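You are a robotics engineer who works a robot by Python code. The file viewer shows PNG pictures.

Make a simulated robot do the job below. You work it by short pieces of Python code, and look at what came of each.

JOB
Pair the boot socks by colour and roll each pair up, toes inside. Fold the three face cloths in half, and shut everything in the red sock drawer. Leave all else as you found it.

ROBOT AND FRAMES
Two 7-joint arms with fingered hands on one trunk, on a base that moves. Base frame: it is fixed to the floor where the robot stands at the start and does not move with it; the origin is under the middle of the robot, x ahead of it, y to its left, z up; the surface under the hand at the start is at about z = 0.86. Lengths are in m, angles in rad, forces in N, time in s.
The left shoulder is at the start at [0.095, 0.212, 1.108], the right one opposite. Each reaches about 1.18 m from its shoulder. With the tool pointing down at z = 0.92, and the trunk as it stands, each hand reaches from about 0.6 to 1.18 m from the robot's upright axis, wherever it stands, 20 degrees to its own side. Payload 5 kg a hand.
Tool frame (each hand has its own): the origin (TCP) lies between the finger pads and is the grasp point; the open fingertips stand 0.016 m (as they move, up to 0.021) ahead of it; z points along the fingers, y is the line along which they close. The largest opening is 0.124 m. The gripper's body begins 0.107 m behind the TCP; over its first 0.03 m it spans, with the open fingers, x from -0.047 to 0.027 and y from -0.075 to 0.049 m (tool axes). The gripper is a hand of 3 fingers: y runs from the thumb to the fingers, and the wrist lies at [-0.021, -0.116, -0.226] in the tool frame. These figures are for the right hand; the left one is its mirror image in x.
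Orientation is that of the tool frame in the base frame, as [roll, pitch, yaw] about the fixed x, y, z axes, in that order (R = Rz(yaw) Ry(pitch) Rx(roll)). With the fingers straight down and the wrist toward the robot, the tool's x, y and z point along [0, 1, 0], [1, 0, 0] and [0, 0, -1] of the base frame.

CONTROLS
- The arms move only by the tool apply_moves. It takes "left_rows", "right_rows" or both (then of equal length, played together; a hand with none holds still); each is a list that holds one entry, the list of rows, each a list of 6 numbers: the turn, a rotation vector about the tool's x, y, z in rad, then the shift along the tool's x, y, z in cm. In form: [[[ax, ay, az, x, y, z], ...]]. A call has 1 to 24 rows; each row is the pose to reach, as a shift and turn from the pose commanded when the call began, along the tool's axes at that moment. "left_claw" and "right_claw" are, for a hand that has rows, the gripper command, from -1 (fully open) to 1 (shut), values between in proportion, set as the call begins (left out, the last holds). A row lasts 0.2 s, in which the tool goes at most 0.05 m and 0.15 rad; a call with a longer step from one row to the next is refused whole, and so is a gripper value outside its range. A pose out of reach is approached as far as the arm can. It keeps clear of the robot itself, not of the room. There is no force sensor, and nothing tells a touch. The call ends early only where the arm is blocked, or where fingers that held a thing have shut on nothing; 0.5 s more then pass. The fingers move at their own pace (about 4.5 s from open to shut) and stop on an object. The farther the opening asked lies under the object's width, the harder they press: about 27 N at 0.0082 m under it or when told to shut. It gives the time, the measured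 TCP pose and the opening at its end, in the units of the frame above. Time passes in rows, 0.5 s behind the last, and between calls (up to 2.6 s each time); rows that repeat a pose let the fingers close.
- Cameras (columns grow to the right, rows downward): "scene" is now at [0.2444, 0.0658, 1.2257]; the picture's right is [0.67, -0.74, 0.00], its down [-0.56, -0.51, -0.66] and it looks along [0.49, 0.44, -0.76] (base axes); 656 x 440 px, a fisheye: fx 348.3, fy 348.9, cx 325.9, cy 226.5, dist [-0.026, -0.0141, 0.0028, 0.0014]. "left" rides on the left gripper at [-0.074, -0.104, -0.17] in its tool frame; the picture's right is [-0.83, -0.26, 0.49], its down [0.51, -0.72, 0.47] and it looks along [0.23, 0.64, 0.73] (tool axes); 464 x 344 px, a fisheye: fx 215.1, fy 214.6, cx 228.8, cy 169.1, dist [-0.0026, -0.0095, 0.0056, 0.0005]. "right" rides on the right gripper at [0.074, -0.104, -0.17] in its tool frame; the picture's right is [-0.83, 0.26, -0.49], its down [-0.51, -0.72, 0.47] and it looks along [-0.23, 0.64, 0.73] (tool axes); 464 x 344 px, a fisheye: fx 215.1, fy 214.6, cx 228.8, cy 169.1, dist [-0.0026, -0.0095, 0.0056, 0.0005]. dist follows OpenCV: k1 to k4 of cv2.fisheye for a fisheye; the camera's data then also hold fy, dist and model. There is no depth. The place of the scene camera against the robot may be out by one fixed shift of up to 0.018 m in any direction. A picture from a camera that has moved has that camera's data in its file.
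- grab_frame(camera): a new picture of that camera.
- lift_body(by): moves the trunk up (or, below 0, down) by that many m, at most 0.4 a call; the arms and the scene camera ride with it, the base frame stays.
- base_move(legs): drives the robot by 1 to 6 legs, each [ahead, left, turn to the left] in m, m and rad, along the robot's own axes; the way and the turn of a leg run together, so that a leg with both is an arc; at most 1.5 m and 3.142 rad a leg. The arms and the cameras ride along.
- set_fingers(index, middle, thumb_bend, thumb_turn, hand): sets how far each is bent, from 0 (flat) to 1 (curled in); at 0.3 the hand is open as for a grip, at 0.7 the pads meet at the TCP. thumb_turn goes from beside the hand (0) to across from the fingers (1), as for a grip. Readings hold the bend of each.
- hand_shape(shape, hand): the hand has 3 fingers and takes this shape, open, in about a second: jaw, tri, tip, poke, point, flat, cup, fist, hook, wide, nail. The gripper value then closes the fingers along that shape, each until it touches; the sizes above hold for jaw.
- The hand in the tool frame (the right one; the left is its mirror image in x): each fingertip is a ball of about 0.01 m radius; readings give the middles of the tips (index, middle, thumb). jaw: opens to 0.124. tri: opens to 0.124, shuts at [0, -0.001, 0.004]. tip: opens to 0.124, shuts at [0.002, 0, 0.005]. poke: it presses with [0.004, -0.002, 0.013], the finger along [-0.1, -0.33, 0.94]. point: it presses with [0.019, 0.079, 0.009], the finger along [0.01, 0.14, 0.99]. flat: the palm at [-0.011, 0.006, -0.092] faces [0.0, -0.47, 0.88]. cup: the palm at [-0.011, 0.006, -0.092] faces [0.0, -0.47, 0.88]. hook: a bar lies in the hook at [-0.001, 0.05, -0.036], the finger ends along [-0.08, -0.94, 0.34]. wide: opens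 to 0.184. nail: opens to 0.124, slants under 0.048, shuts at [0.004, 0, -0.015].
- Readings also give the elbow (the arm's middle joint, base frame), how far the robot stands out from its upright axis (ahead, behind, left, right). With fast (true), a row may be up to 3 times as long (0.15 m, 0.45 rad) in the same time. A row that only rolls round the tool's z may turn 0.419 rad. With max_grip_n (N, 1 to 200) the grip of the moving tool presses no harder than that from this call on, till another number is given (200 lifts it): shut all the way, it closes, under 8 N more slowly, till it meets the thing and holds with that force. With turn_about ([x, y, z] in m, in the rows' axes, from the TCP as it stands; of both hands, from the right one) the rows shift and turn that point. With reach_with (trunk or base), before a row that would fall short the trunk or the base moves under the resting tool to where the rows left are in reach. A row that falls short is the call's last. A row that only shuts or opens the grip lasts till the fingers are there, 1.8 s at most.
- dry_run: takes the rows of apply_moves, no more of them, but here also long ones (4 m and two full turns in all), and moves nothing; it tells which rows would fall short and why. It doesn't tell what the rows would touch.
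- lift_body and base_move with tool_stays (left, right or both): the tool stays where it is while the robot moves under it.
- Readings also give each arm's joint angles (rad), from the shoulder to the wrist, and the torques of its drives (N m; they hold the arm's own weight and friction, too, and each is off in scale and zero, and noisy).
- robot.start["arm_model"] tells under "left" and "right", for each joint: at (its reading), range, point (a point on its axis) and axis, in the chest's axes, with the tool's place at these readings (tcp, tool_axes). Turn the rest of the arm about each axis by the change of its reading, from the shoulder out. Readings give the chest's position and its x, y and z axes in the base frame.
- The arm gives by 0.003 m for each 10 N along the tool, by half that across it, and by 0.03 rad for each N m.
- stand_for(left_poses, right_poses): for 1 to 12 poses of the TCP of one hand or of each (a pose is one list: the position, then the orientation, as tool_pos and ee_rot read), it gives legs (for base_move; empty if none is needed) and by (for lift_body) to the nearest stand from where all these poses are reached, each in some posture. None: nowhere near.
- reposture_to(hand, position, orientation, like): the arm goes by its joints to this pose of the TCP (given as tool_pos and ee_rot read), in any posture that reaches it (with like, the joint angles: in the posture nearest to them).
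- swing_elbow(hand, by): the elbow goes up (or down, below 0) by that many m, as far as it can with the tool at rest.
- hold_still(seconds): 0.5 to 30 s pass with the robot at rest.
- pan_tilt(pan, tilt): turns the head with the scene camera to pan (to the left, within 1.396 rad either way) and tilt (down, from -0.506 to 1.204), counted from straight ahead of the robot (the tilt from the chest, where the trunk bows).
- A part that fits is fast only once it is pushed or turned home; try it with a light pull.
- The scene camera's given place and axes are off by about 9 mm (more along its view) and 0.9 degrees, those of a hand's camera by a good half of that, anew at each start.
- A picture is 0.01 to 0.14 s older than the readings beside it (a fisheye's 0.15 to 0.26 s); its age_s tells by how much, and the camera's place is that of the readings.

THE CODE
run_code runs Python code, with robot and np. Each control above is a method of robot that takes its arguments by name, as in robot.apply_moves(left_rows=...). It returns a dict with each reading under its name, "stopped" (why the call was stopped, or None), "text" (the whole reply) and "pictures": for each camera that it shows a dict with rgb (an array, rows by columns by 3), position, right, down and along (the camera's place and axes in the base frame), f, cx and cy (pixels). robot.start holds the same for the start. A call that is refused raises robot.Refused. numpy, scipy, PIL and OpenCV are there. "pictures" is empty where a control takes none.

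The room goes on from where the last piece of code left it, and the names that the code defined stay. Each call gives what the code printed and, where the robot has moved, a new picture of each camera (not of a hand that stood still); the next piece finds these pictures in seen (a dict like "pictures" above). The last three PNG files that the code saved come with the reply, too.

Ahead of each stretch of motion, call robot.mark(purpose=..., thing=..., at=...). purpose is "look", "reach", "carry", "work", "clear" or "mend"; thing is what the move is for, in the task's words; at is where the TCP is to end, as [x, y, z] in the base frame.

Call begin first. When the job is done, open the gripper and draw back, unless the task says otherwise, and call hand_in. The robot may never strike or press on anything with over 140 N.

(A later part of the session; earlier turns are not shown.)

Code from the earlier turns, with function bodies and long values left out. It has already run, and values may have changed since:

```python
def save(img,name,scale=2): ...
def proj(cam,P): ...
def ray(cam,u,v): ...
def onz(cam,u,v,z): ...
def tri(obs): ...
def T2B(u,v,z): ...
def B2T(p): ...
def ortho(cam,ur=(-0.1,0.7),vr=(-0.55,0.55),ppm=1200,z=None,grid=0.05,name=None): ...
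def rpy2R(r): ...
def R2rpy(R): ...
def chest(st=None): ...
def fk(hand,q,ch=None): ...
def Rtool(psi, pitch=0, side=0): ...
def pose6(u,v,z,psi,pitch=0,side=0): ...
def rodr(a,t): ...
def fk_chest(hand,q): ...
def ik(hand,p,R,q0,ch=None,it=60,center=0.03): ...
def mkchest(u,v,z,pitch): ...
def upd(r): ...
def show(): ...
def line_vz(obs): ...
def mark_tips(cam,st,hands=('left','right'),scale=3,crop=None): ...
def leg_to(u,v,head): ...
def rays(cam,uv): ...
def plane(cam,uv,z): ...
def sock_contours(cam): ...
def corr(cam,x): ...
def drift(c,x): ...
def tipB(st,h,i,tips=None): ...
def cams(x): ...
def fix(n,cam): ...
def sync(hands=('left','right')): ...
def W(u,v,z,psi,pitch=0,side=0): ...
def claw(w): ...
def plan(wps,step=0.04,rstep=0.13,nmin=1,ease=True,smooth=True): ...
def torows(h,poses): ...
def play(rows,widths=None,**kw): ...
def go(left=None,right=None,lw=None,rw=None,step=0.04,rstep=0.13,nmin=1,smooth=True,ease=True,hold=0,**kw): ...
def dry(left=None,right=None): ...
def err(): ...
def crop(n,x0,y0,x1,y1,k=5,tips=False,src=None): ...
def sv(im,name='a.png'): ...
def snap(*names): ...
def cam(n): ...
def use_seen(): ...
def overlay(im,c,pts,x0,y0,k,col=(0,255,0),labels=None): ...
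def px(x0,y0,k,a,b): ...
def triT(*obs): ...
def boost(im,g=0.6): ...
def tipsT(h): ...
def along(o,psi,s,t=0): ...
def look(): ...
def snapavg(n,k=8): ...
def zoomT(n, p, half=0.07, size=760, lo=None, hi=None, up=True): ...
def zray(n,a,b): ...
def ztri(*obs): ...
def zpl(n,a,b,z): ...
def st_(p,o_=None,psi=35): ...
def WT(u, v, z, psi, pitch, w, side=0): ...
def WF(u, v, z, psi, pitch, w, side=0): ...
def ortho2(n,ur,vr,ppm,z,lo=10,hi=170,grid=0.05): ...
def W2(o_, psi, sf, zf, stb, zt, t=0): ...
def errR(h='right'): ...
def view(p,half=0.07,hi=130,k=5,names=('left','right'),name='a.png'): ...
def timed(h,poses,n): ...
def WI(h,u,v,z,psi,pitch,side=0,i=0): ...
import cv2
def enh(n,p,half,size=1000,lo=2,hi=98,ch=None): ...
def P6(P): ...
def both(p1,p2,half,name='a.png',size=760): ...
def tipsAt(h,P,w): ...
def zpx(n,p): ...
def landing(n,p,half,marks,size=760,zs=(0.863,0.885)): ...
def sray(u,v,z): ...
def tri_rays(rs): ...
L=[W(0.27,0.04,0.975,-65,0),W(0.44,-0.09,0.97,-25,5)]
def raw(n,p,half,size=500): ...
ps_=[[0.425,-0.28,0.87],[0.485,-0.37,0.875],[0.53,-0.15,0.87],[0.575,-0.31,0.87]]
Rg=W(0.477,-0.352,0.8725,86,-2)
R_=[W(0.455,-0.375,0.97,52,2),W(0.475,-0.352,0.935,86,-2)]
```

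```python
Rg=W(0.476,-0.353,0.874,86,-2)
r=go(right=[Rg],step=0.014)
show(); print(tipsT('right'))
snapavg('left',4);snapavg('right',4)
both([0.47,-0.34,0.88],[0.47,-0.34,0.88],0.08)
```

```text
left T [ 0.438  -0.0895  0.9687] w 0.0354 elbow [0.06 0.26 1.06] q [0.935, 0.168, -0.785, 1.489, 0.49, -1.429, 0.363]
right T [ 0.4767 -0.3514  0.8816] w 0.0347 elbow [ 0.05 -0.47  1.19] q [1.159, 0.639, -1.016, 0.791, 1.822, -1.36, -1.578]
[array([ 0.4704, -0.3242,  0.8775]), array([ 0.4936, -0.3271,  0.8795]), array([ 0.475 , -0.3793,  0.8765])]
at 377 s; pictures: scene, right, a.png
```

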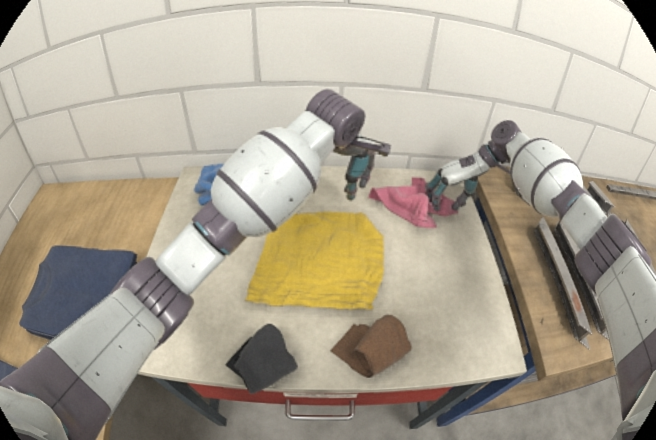

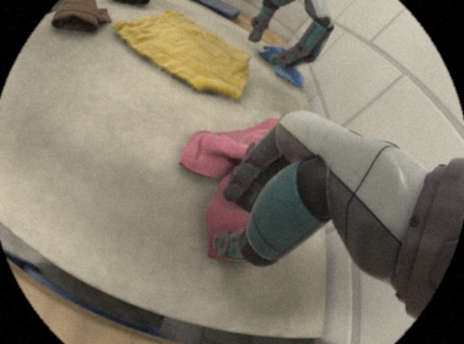

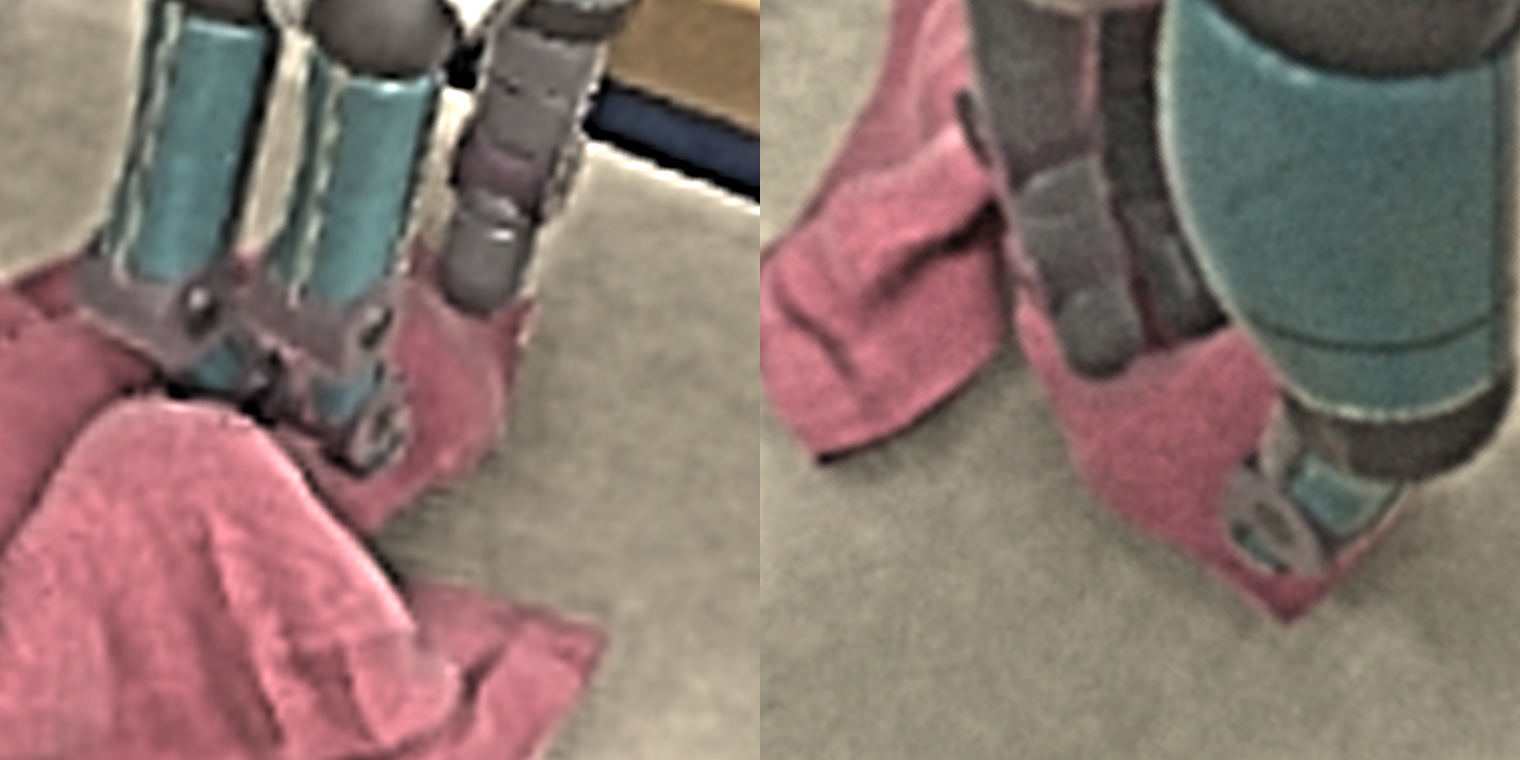

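```python
robot.mark(purpose='work',thing='pink face cloth',at=list(T2B(0.47,-0.39,0.93)))
r=play({'right':timed('right',[W(0.475,-0.353,0.876,86,-6),W(0.474,-0.354,0.8755,86,-3),W(0.474,-0.354,0.8755,86,-3),W(0.472,-0.365,0.925,88,-3)],[1,6,2,4])},{'right':0})
show(); print(tipsT('right'))
snapavg('scene',4);snapavg('left',6);snapavg('right',6)
both([0.46,-0.32,0.89],[0.46,-0.32,0.89],0.1)
```

```text
left T [ 0.4393 -0.0901  0.9694] w 0.0354 elbow [0.06 0.26 1.06] q [0.937, 0.168, -0.785, 1.489, 0.49, -1.431, 0.363]
right T [ 0.4716 -0.3653  0.9248] w 0.002 elbow [ 0.05 -0.49  1.2 ] q [1.197, 0.682, -1.019, 0.841, 1.843, -1.424, -1.553]
[array([ 0.464 , -0.3564,  0.9176]), array([ 0.4875, -0.35  ,  0.9236]), array([ 0.4732, -0.3761,  0.9215])]
at 381 s; pictures: scene, right, a.png
```

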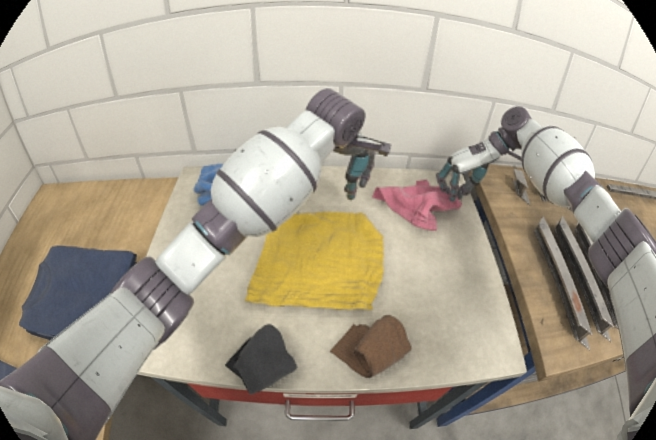

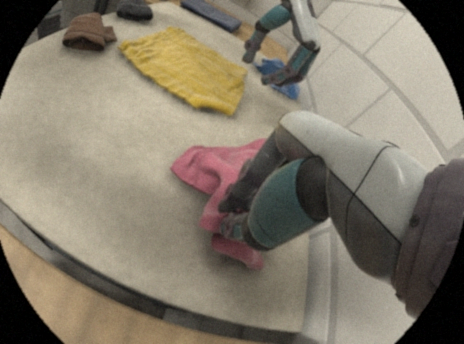

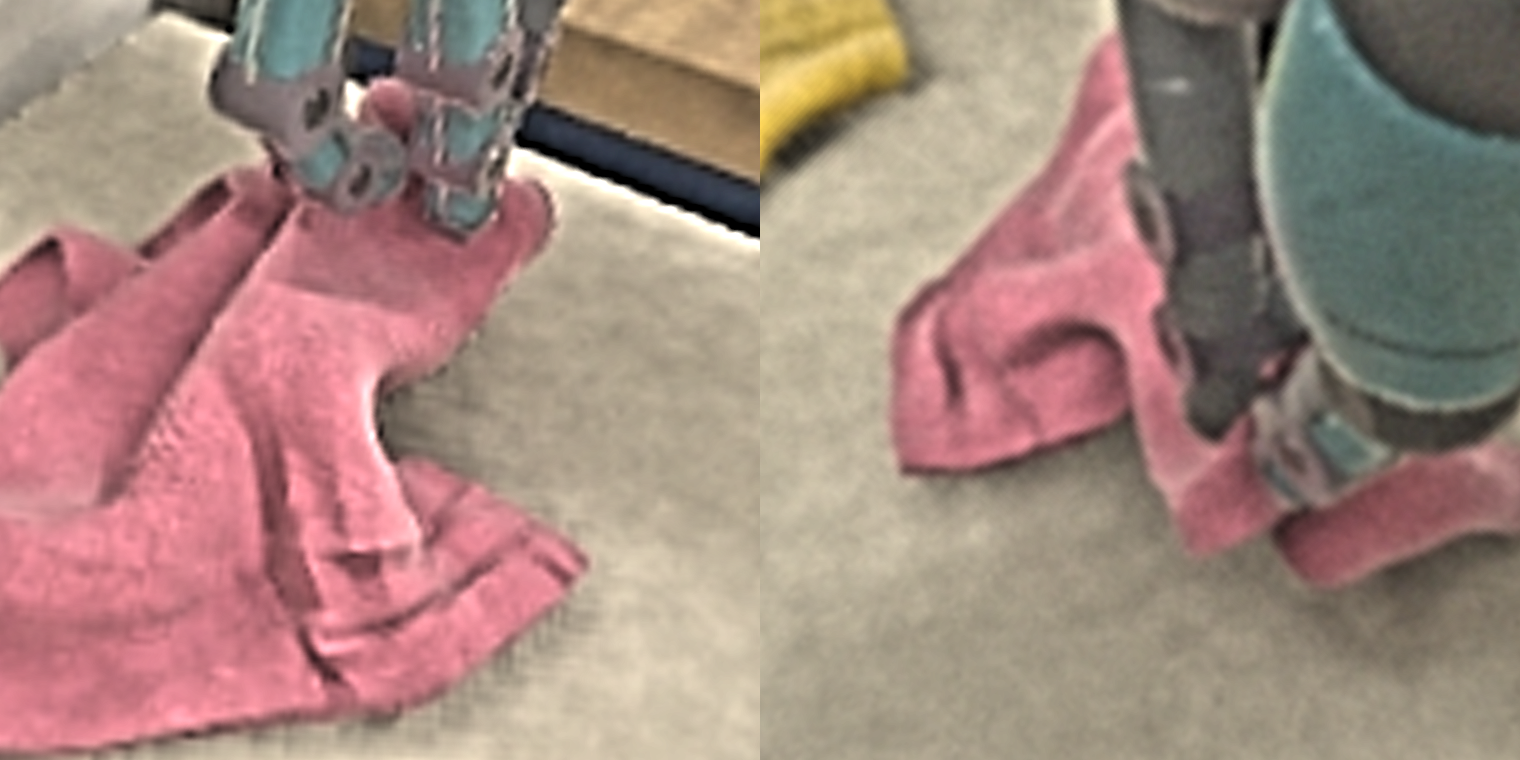

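```python
robot.mark(purpose='work',thing='pink face cloth',at=list(T2B(0.47,-0.42,0.985)))
R_=[W(0.47,-0.42,0.985,90,-3)]; L=[W(0.41,-0.19,0.96,-35,0)]
d=dry(left=L,right=R_)
r=go(left=L,right=R_,step=0.02)
show()
snapavg('scene',6);snapavg('left',8);snapavg('right',8)
both([0.44,-0.32,0.89],[0.44,-0.32,0.89],0.11)
sv(ortho2('scene',(0.3,0.66),(-0.47,-0.1),2500,0.865,10,240),'b.png')
```

```text
every row is in reach
left fingertips at the last pose, as now bent (base frame): [[0.982, 0.312, 0.955], [0.988, 0.336, 0.955], [0.931, 0.335, 0.957]]
right fingertips at the last pose, as now bent (base frame): [[1.081, 0.136, 0.979], [1.1, 0.151, 0.984], [1.096, 0.121, 0.982]]
left T [ 0.4098 -0.1899  0.9594] w 0.0354 elbow [0.05 0.22 1.05] q [0.913, 0.073, -0.855, 1.482, 0.459, -1.318, 0.302]
right T [ 0.4693 -0.4197  0.9853] w 0.002 elbow [ 0.05 -0.51  1.23] q [1.262, 0.726, -0.986, 0.803, 1.845, -1.55, -1.6]
at 383 s; pictures: scene, right, left, a.png, b.png
```

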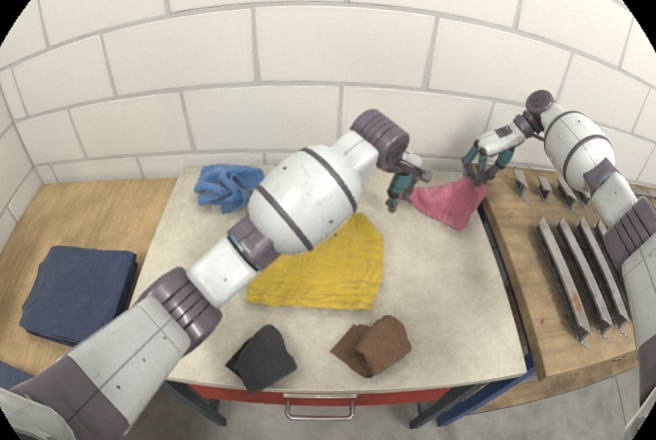

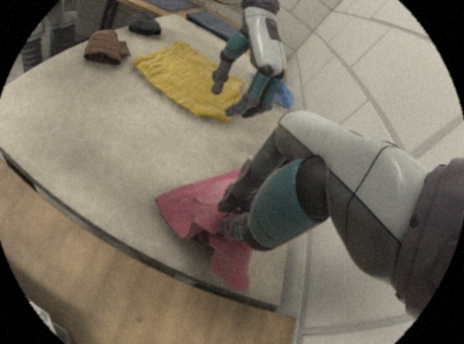

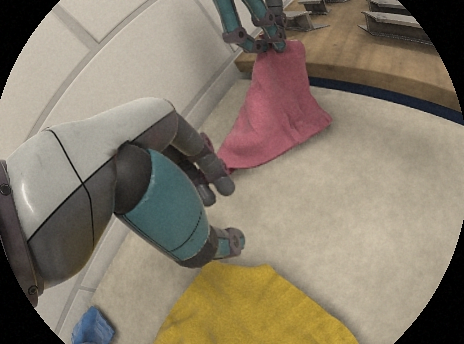

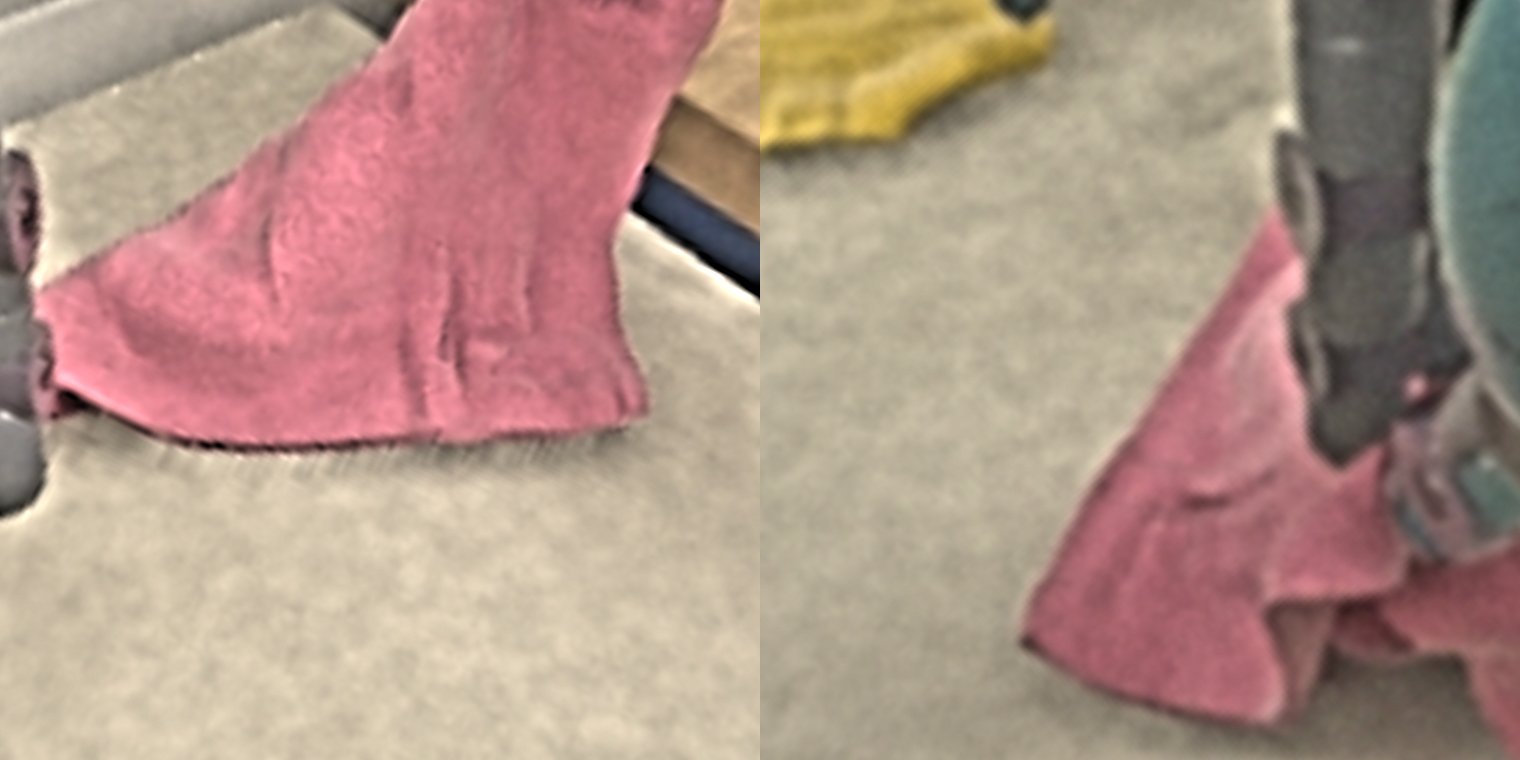

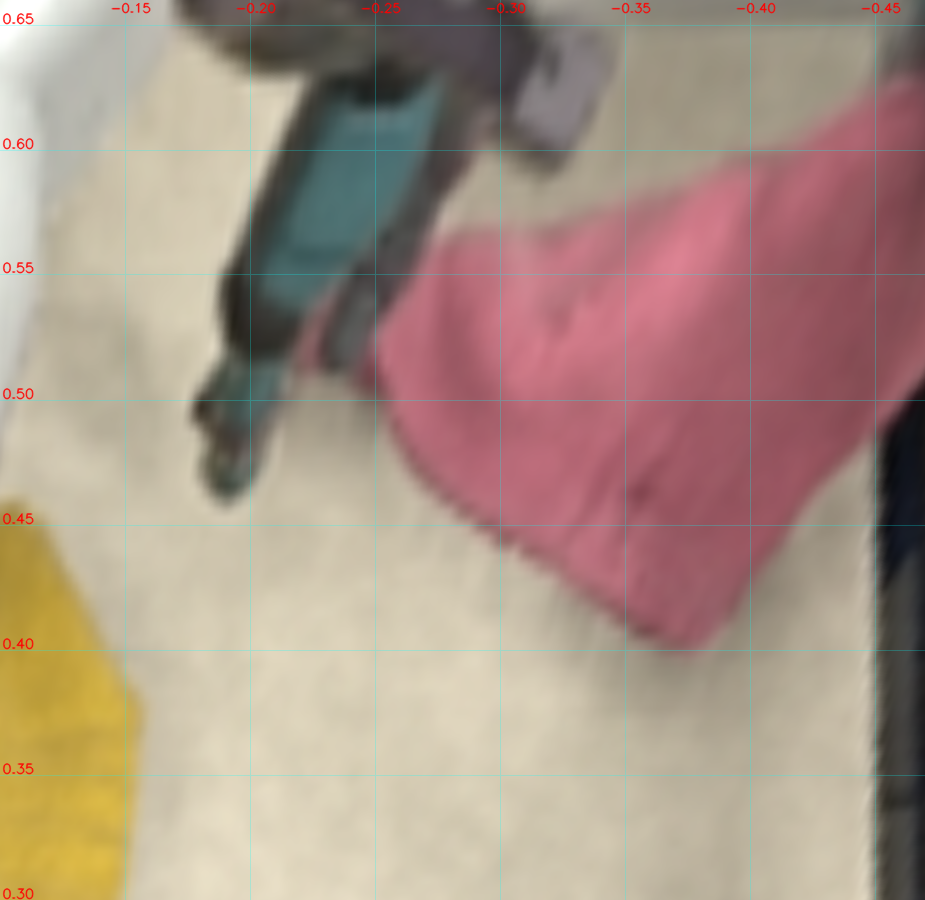

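```python
robot.mark(purpose='work',thing='pink face cloth',at=list(T2B(0.39,-0.25,1.17)))
R_=[W(0.46,-0.39,1.08,90,-4),W(0.39,-0.25,1.17,88,-6)]; L=[W(0.37,-0.10,0.99,-50,-4),W(0.30,-0.03,1.02,-65,-10)]
d=dry(left=L,right=R_)
r=go(left=L,right=R_,step=0.03)
show()
```

```text
every row is in reach
left fingertips at the last pose, as now bent (base frame): [[0.814, 0.416, 1.02], [0.832, 0.433, 1.02], [0.782, 0.461, 1.012]]
right fingertips at the last pose, as now bent (base frame): [[0.949, 0.27, 1.164], [0.968, 0.284, 1.17], [0.963, 0.254, 1.166]]
left T [ 0.3    -0.0301  1.0206] w 0.0354 elbow [-0.02  0.42  1.05] q [0.77, 0.497, -0.696, 1.934, 1.044, -1.232, -0.227]
right T [ 0.3894 -0.2503  1.1693] w 0.002 elbow [ 0.01 -0.56  1.27] q [1.311, 0.869, -0.951, 1.482, 1.92, -1.445, -0.997]
at 387 s; pictures: scene, right, left
```

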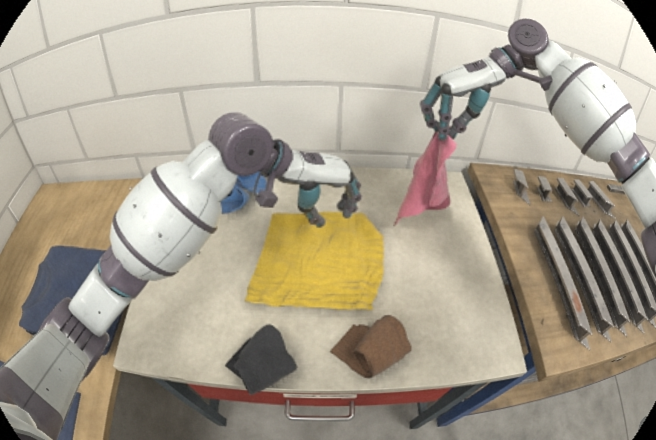

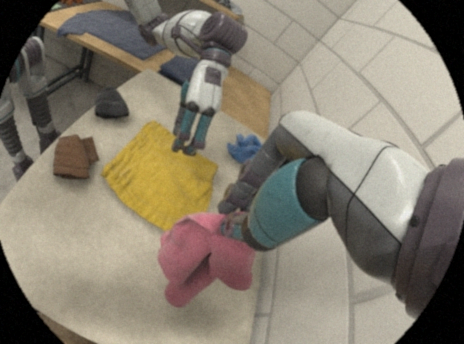

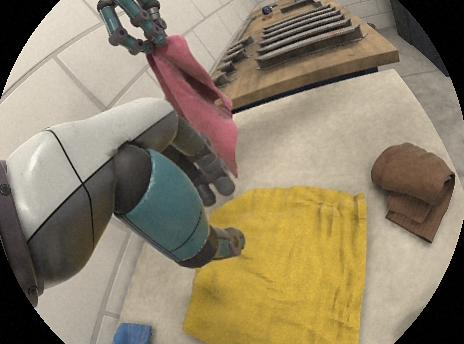

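```python
snapavg('scene',6);snapavg('left',8);snapavg('right',8)
p=[0.40,-0.25,1.0]
sv(np.hstack([enh('left',p,0.19,640),enh('scene',p,0.19,640),enh('right',p,0.19,640)]))
```

```text
at 391 s; pictures: a.png
```

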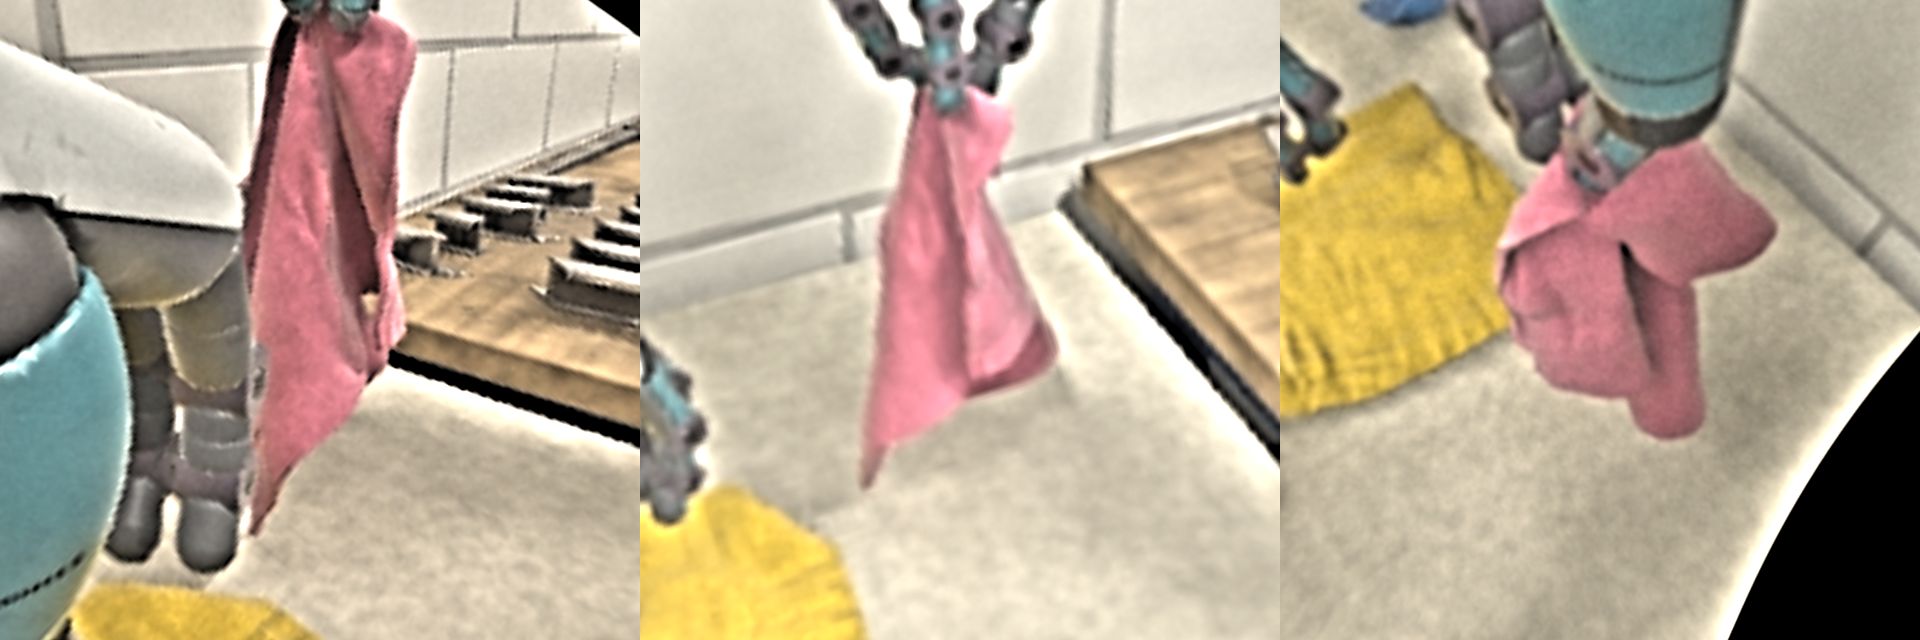

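```python
snapavg('scene',24);snapavg('left',24);snapavg('right',24)
p=[0.385,-0.26,1.02]
sv(np.hstack([enh('left',p,0.125,900),enh('scene',p,0.125,900)]),'a.png'); sv(enh('right',p,0.125,900),'b.png')
for n in ('left','scene','right'): print(B2T(cam(n)['position']))
```

```text
[0.17840638 0.05744363 1.16795357]
[-0.18013203  0.00483312  1.51395445]
[ 0.3088271  -0.36983073  1.33318466]
at 391 s; pictures: a.png, b.png
```

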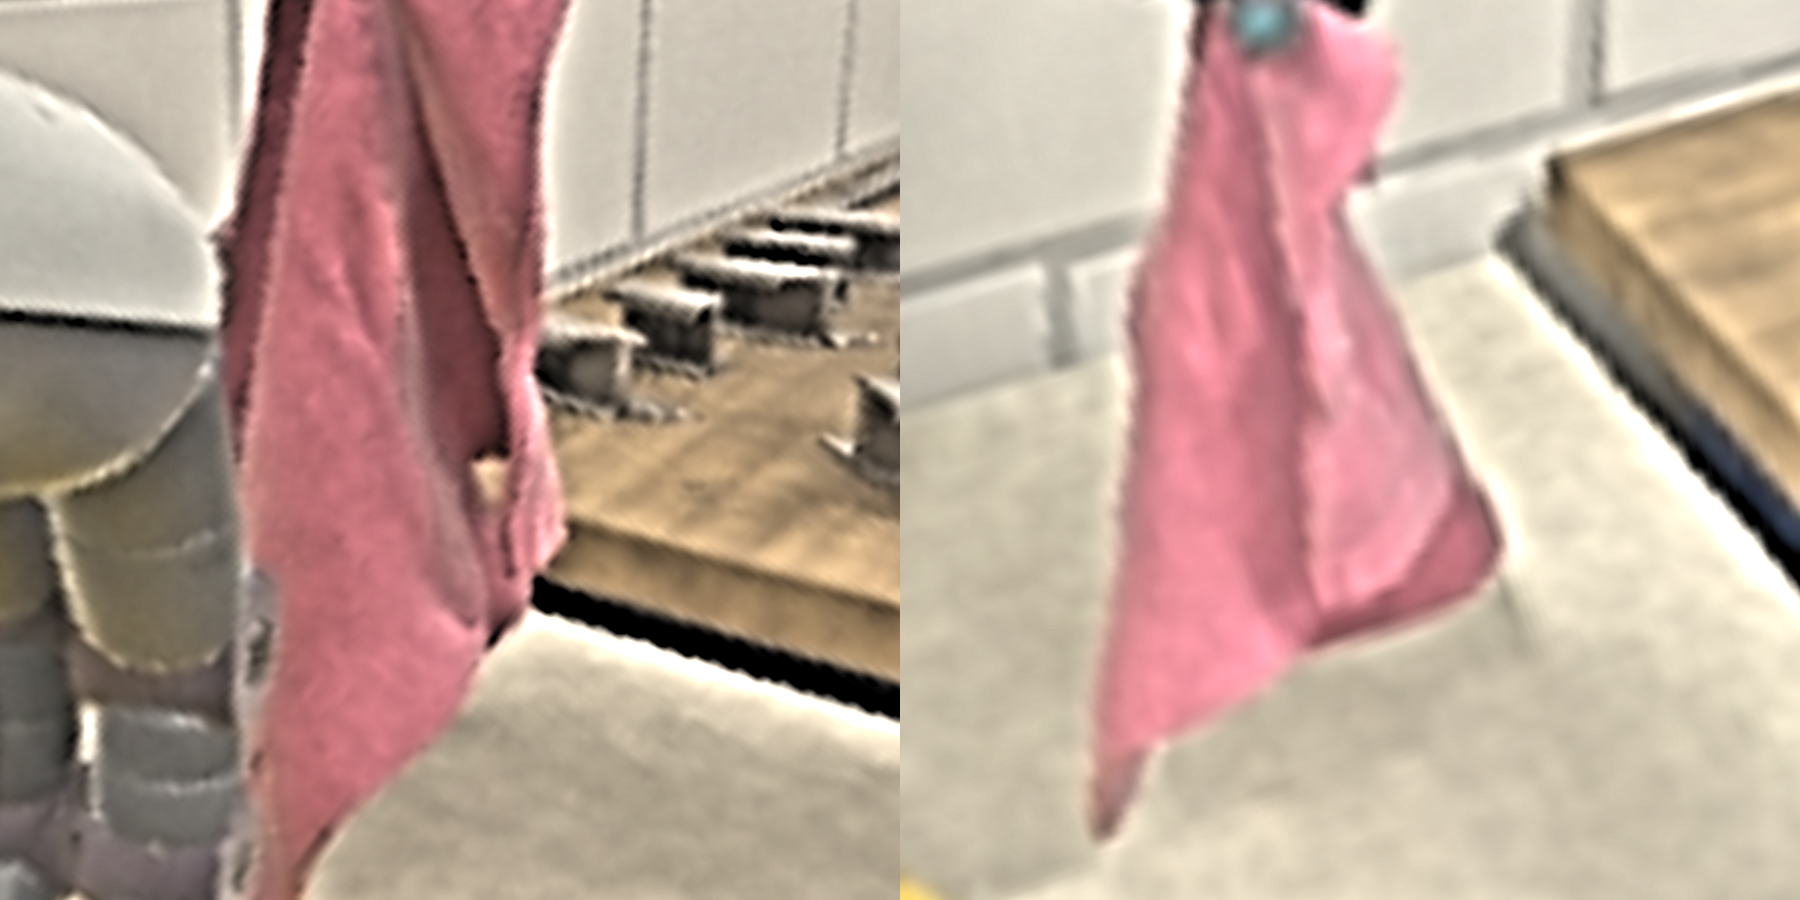

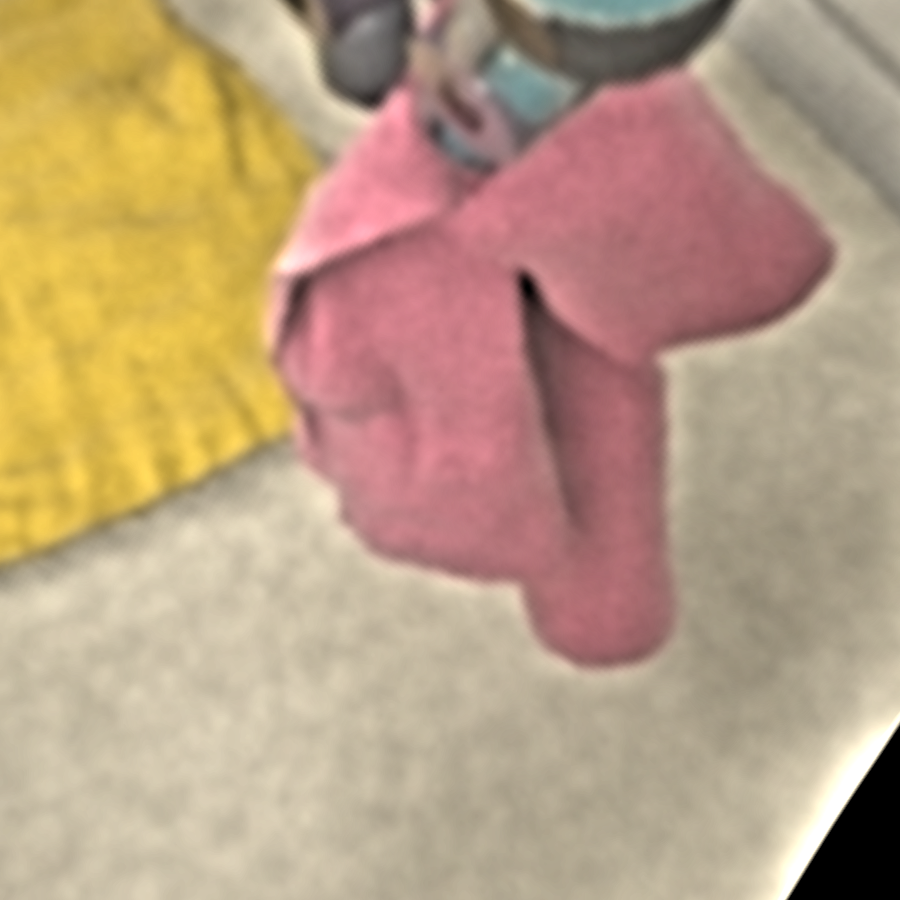

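```python
print('flap left',ztri(('left',510,572),('scene',420,605)))
print('flap left',ztri(('right',345,520),('scene',420,605)))
print('flap low',ztri(('left',562,540),('scene',500,570)),ztri(('right',400,560),('scene',500,570)))
print('flap right',ztri(('right',540,570),('scene',552,485)))
print('back fold',ztri(('right',610,660),('scene',600,555)),ztri(('left',525,605),('scene',600,555)))
print('mid',ztri(('left',487,650),('scene',410,650)))
print('P3',ztri(('left',250,960),('scene',200,838)))
print('top',ztri(('right',280,270),('scene',450,190)),ztri(('right',833,255),('scene',475,175)))
def epi(n_from,a,b,n_to,im):
    o,d=zray(n_from,a,b)
    pts=[zpx(n_to,B2T(o+d*t)) for t in np.linspace(0.15,1.0,60)]
    cv2.polylines(im,[np.array(pts,np.int32)],False,(0,255,0),1)
    return im
imL=np.ascontiguousarray(np.array(zoomT('left',p,0.125,900,20,200))); imR=np.ascontiguousarray(np.array(zoomT('right',p,0.125,900,20,200)))
for a,b in [(420,605),(552,485),(600,555),(410,350)]:
    epi('scene',a,b,'left',imL); epi('scene',a,b,'right',imR)
sv(np.hstack([imL,imR]))
```

```text
flap left (array([ 0.349, -0.234,  1.002]), [0.0008, 0.0008])
flap left (array([ 0.358, -0.244,  0.987]), [0.0059, 0.0059])
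flap low (array([ 0.349, -0.259,  1.003]), [0.0012, 0.0012]) (array([ 0.362, -0.268,  0.989]), [0.0028, 0.0028])
flap right (array([ 0.392, -0.296,  0.99 ]), [0.0001, 0.0001])
back fold (array([ 0.405, -0.322,  0.943]), [0.0015, 0.0015]) (array([ 0.395, -0.316,  0.949]), [0.0042, 0.0042])
mid (array([ 0.357, -0.235,  0.978]), [0.0003, 0.0003])
P3 (array([ 0.399, -0.183,  0.89 ]), [0.0023, 0.0023])
top (array([ 0.354, -0.246,  1.127]), [0.001, 0.001]) (array([ 0.471, -0.296,  1.063]), [0.0151, 0.0151])
at 391 s; pictures: a.png
```

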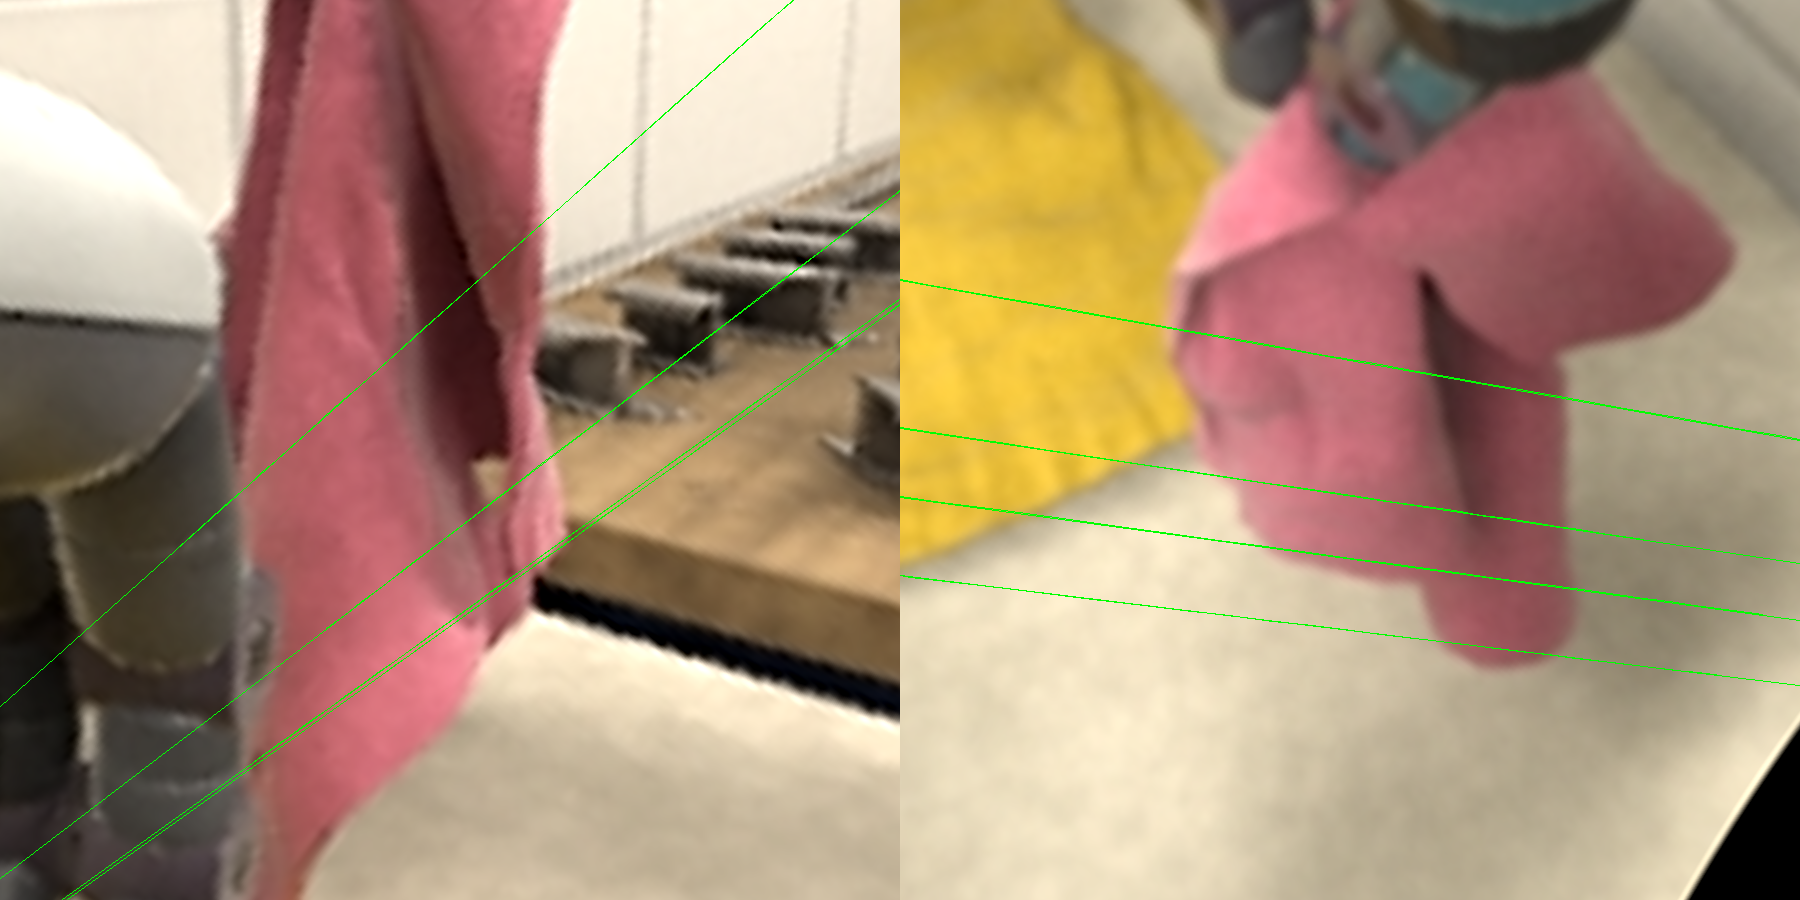

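```python
robot.mark(purpose='work',thing='pink face cloth',at=list(T2B(0.51,-0.33,0.915)))
R_=[W(0.32,-0.275,1.17,76,-6),W(0.255,-0.29,1.15,66,-6),W(0.29,-0.30,1.08,66,-5),W(0.39,-0.315,0.99,66,-4),W(0.51,-0.33,0.915,66,-3)]
L=[W(0.27,-0.03,1.02,-62,-10),W(0.24,-0.04,1.02,-58,-8),W(0.24,-0.06,1.01,-52,-5),W(0.27,-0.11,0.99,-42,-2),W(0.31,-0.17,0.97,-30,0)]
d=dry(left=L,right=R_)
r=go(left=L,right=R_,step=0.025)
show()
snapavg('scene',8);snapavg('left',12);snapavg('right',12)
both([0.36,-0.31,0.87],[0.36,-0.31,0.87],0.14,size=850)
sv(ortho2('scene',(0.15,0.6),(-0.47,-0.1),2200,0.865,10,240),'b.png')
```

```text
every row is in reach
left fingertips at the last pose, as now bent (base frame): [[0.882, 0.299, 0.965], [0.887, 0.324, 0.965], [0.83, 0.318, 0.967]]
right fingertips at the last pose, as now bent (base frame): [[1.092, 0.238, 0.909], [1.115, 0.244, 0.914], [1.099, 0.218, 0.912]]
left T [ 0.31   -0.1698  0.9706] w 0.0354 elbow [0.01 0.25 1.01] q [0.784, 0.14, -0.874, 1.799, 0.333, -1.497, 0.476]
right T [ 0.5095 -0.3302  0.915 ] w 0.002 elbow [ 0.04 -0.5   1.19] q [1.159, 0.695, -1.028, 0.955, 1.78, -1.127, -1.166]
at 396 s; pictures: scene, right, left, a.png, b.png
```

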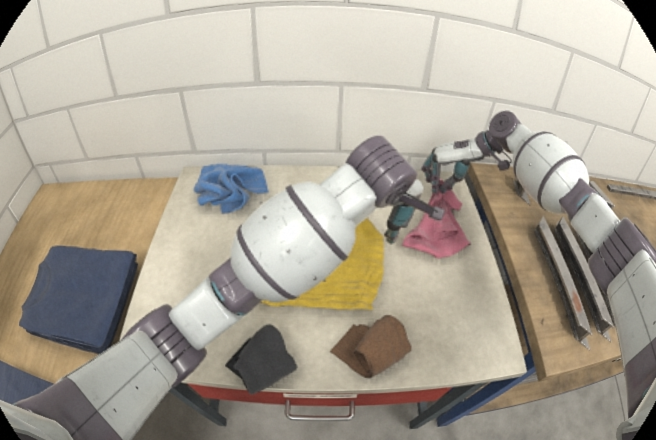

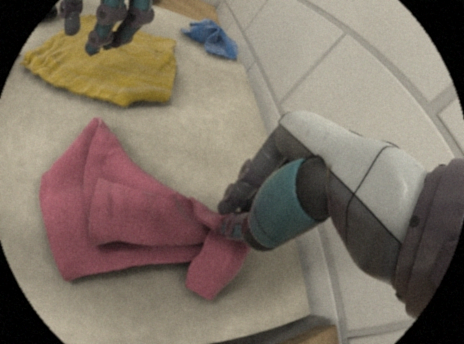

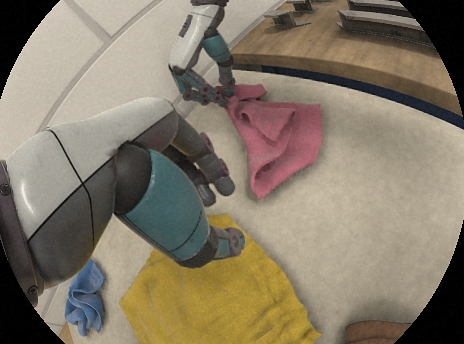

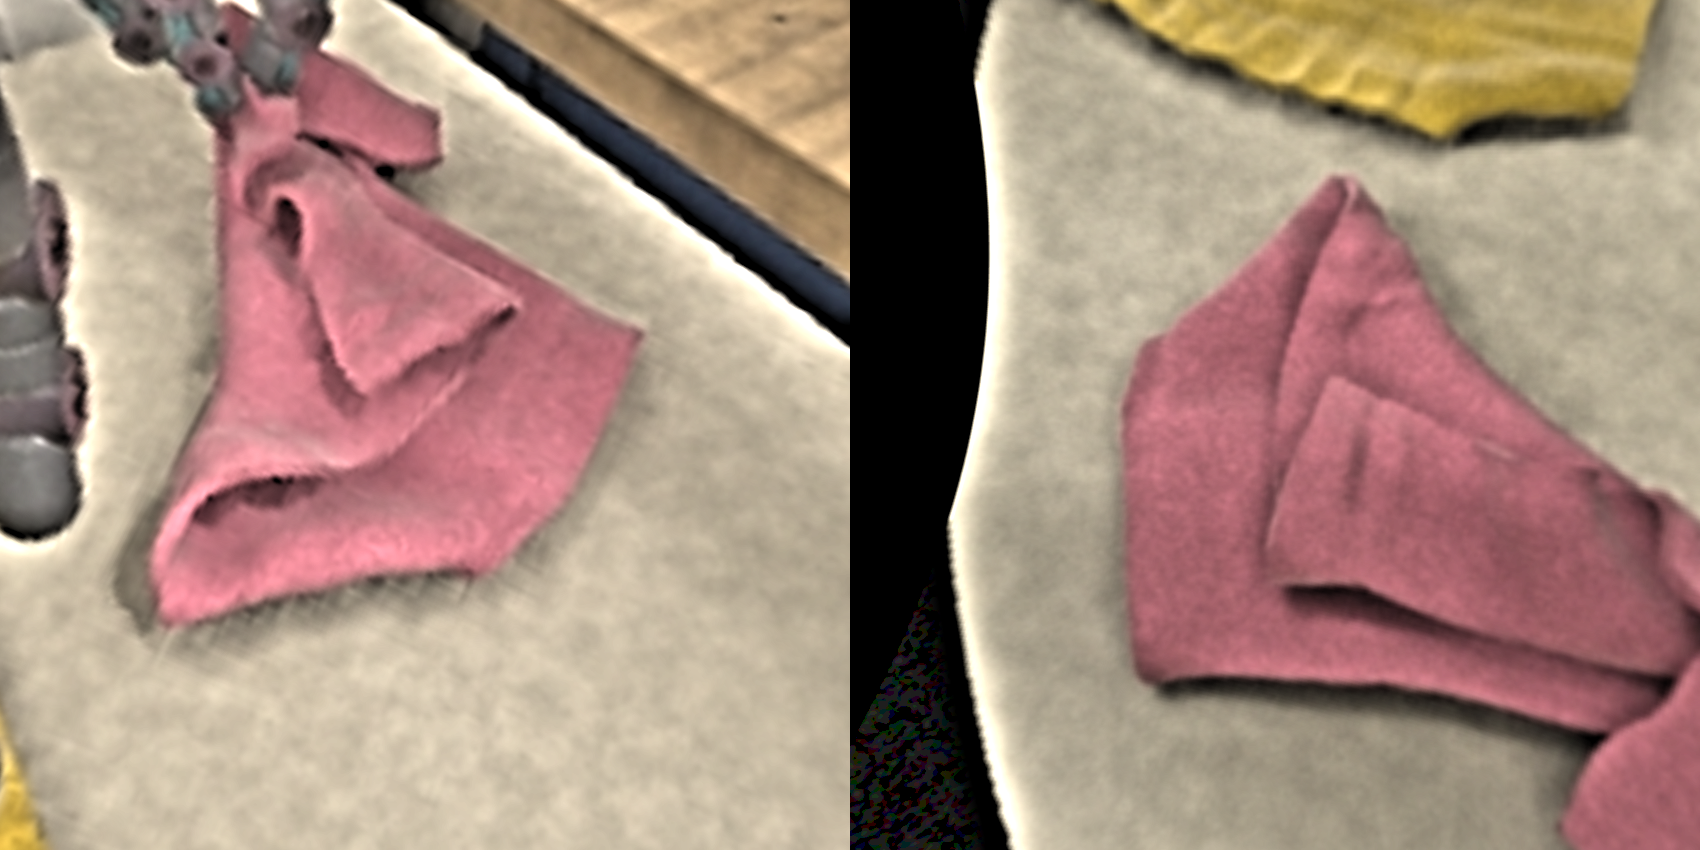

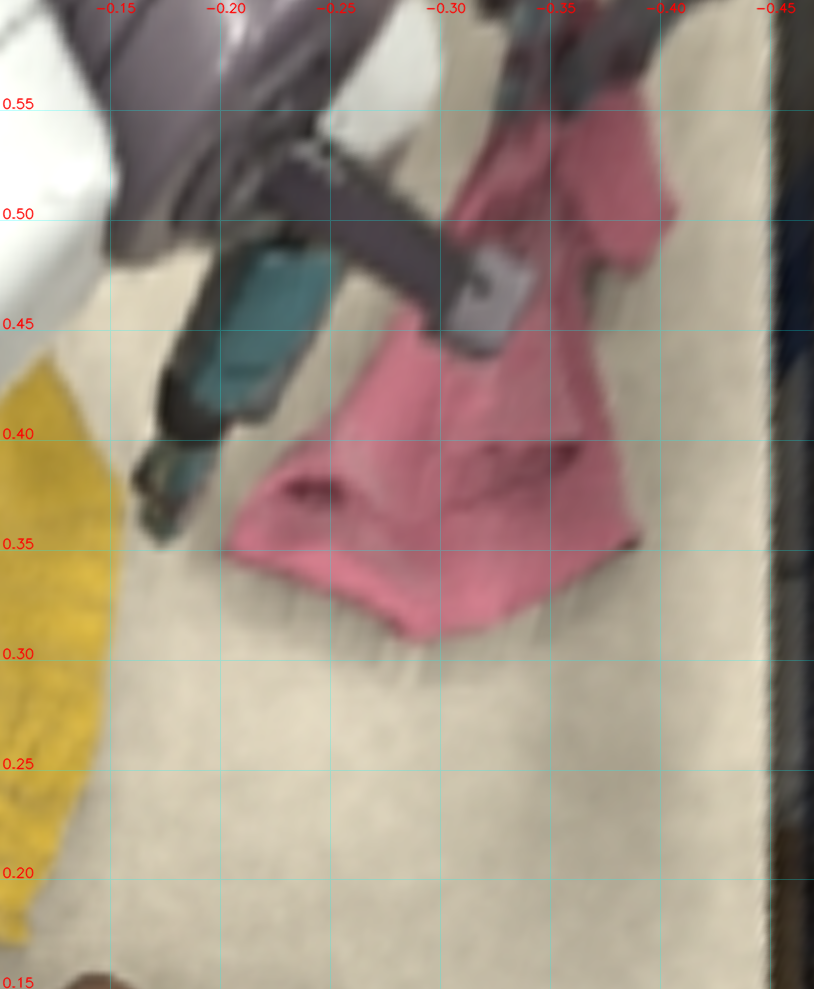

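```python
print('P1',ztri(('left',365,393),('right',482,378)))
print('fold',ztri(('left',520,305),('right',425,580)))
print('loop',ztri(('left',285,197),('right',800,490)))
print('P2?',zpl('left',440,112,0.865),zpl('left',442,160,0.865),zpl('left',442,160,0.885))
sv(np.hstack([enh('left',[0.49,-0.36,0.88],0.07,800),enh('right',[0.49,-0.36,0.88],0.07,800)]))
```

```text
P1 (array([ 0.373, -0.295,  0.884]), [0.0007, 0.0007])
fold (array([ 0.377, -0.362,  0.882]), [0.0013, 0.0013])
loop (array([ 0.46 , -0.314,  0.903]), [0.007, 0.007])
P2? [ 0.503 -0.423  0.865] [ 0.475 -0.403  0.865] [ 0.454 -0.387  0.885]
at 396 s; pictures: a.png
```

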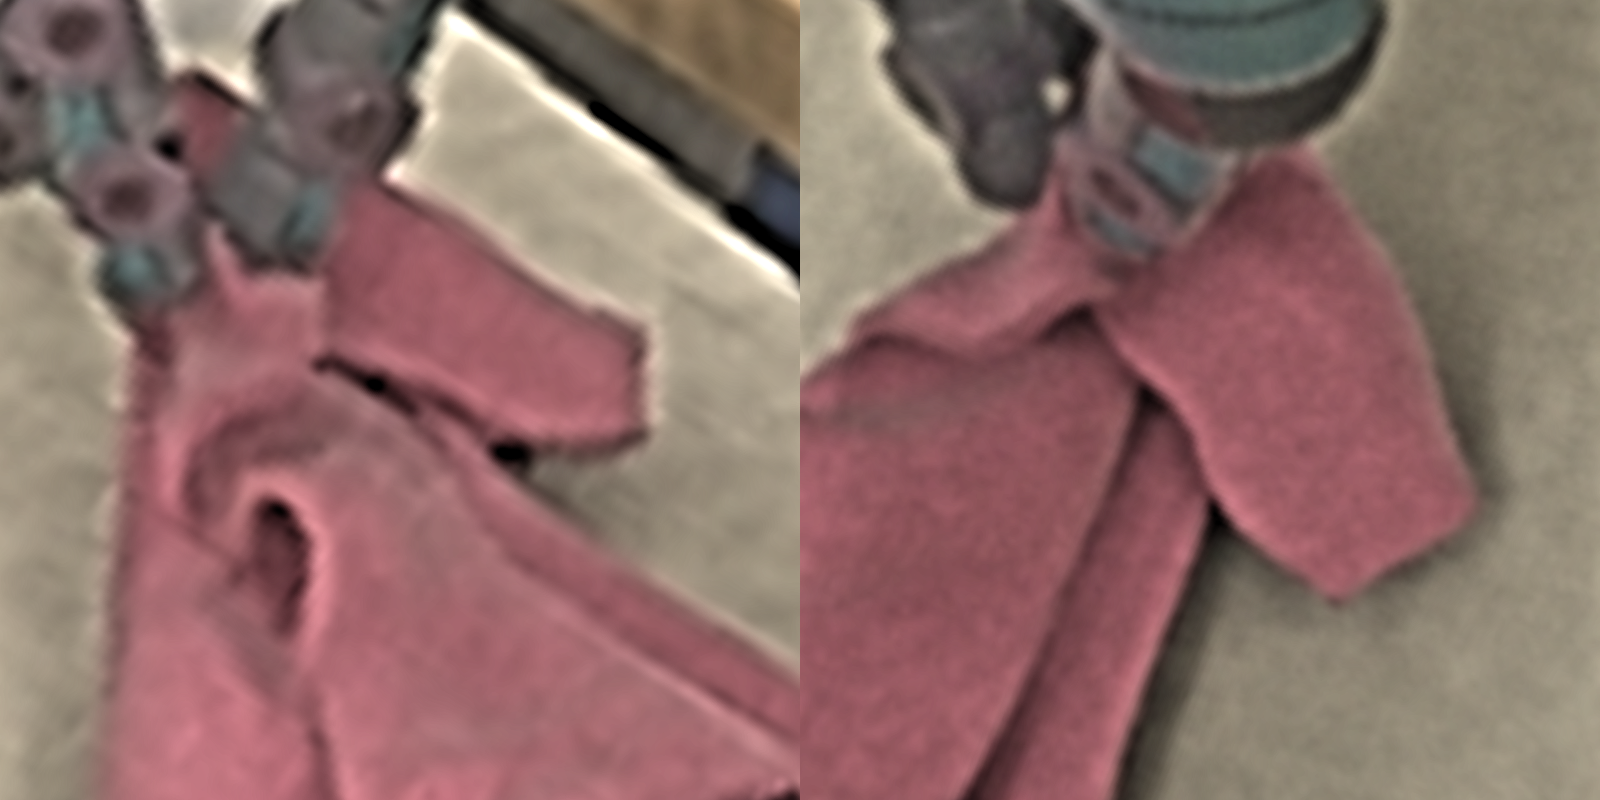

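```python
robot.mark(purpose='mend',thing='pink face cloth',at=list(T2B(0.50,-0.43,0.975)))
r=play({'right':timed('right',[W(0.511,-0.331,0.888,66,-3),W(0.511,-0.331,0.888,66,-3),W(0.511,-0.335,0.95,68,-3)],[3,3,3])},{'right':0.034})
robot.mark(purpose='reach',thing='pink face cloth',at=list(T2B(0.412,-0.327,0.88)))
Lg=W(0.412,-0.327,0.88,-12,-2)
L=[W(0.36,-0.25,0.96,-20,-1),W(0.41,-0.326,0.925,-12,-2)]; R_=[W(0.505,-0.39,0.975,75,-3),W(0.495,-0.44,0.98,80,-3)]
d=dry(left=L,right=R_)
r=go(left=L,right=R_,lw=0.034,step=0.03)
show()
snapavg('scene',4);snapavg('left',8);snapavg('right',8)
sv(np.hstack([landing('left',[0.42,-0.34,0.88],0.1,tipsAt('left',Lg,0.034),zs=(0.868,0.885)),landing('right',[0.44,-0.35,0.88],0.1,tipsAt('left',Lg,0.034),zs=(0.868,0.885))]))
```

```text
every row is in reach
left fingertips at the last pose, as now bent (base frame): [[1.032, 0.194, 0.921], [1.029, 0.219, 0.921], [0.976, 0.196, 0.921]]
right fingertips at the last pose, as now bent (base frame): [[1.109, 0.145, 0.977], [1.133, 0.15, 0.977], [1.126, 0.093, 0.975]]
left T [ 0.4105 -0.3268  0.9253] w 0.0354 elbow [0.1  0.12 1.13] q [1.129, -0.119, -1.267, 1.185, 0.326, -1.281, 1.035]
right T [ 0.4949 -0.4407  0.9802] w 0.033 elbow [ 0.06 -0.5   1.24] q [1.281, 0.707, -0.988, 0.707, 1.843, -1.466, -1.534]
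at 401 s; pictures: scene, right, left, a.png
```

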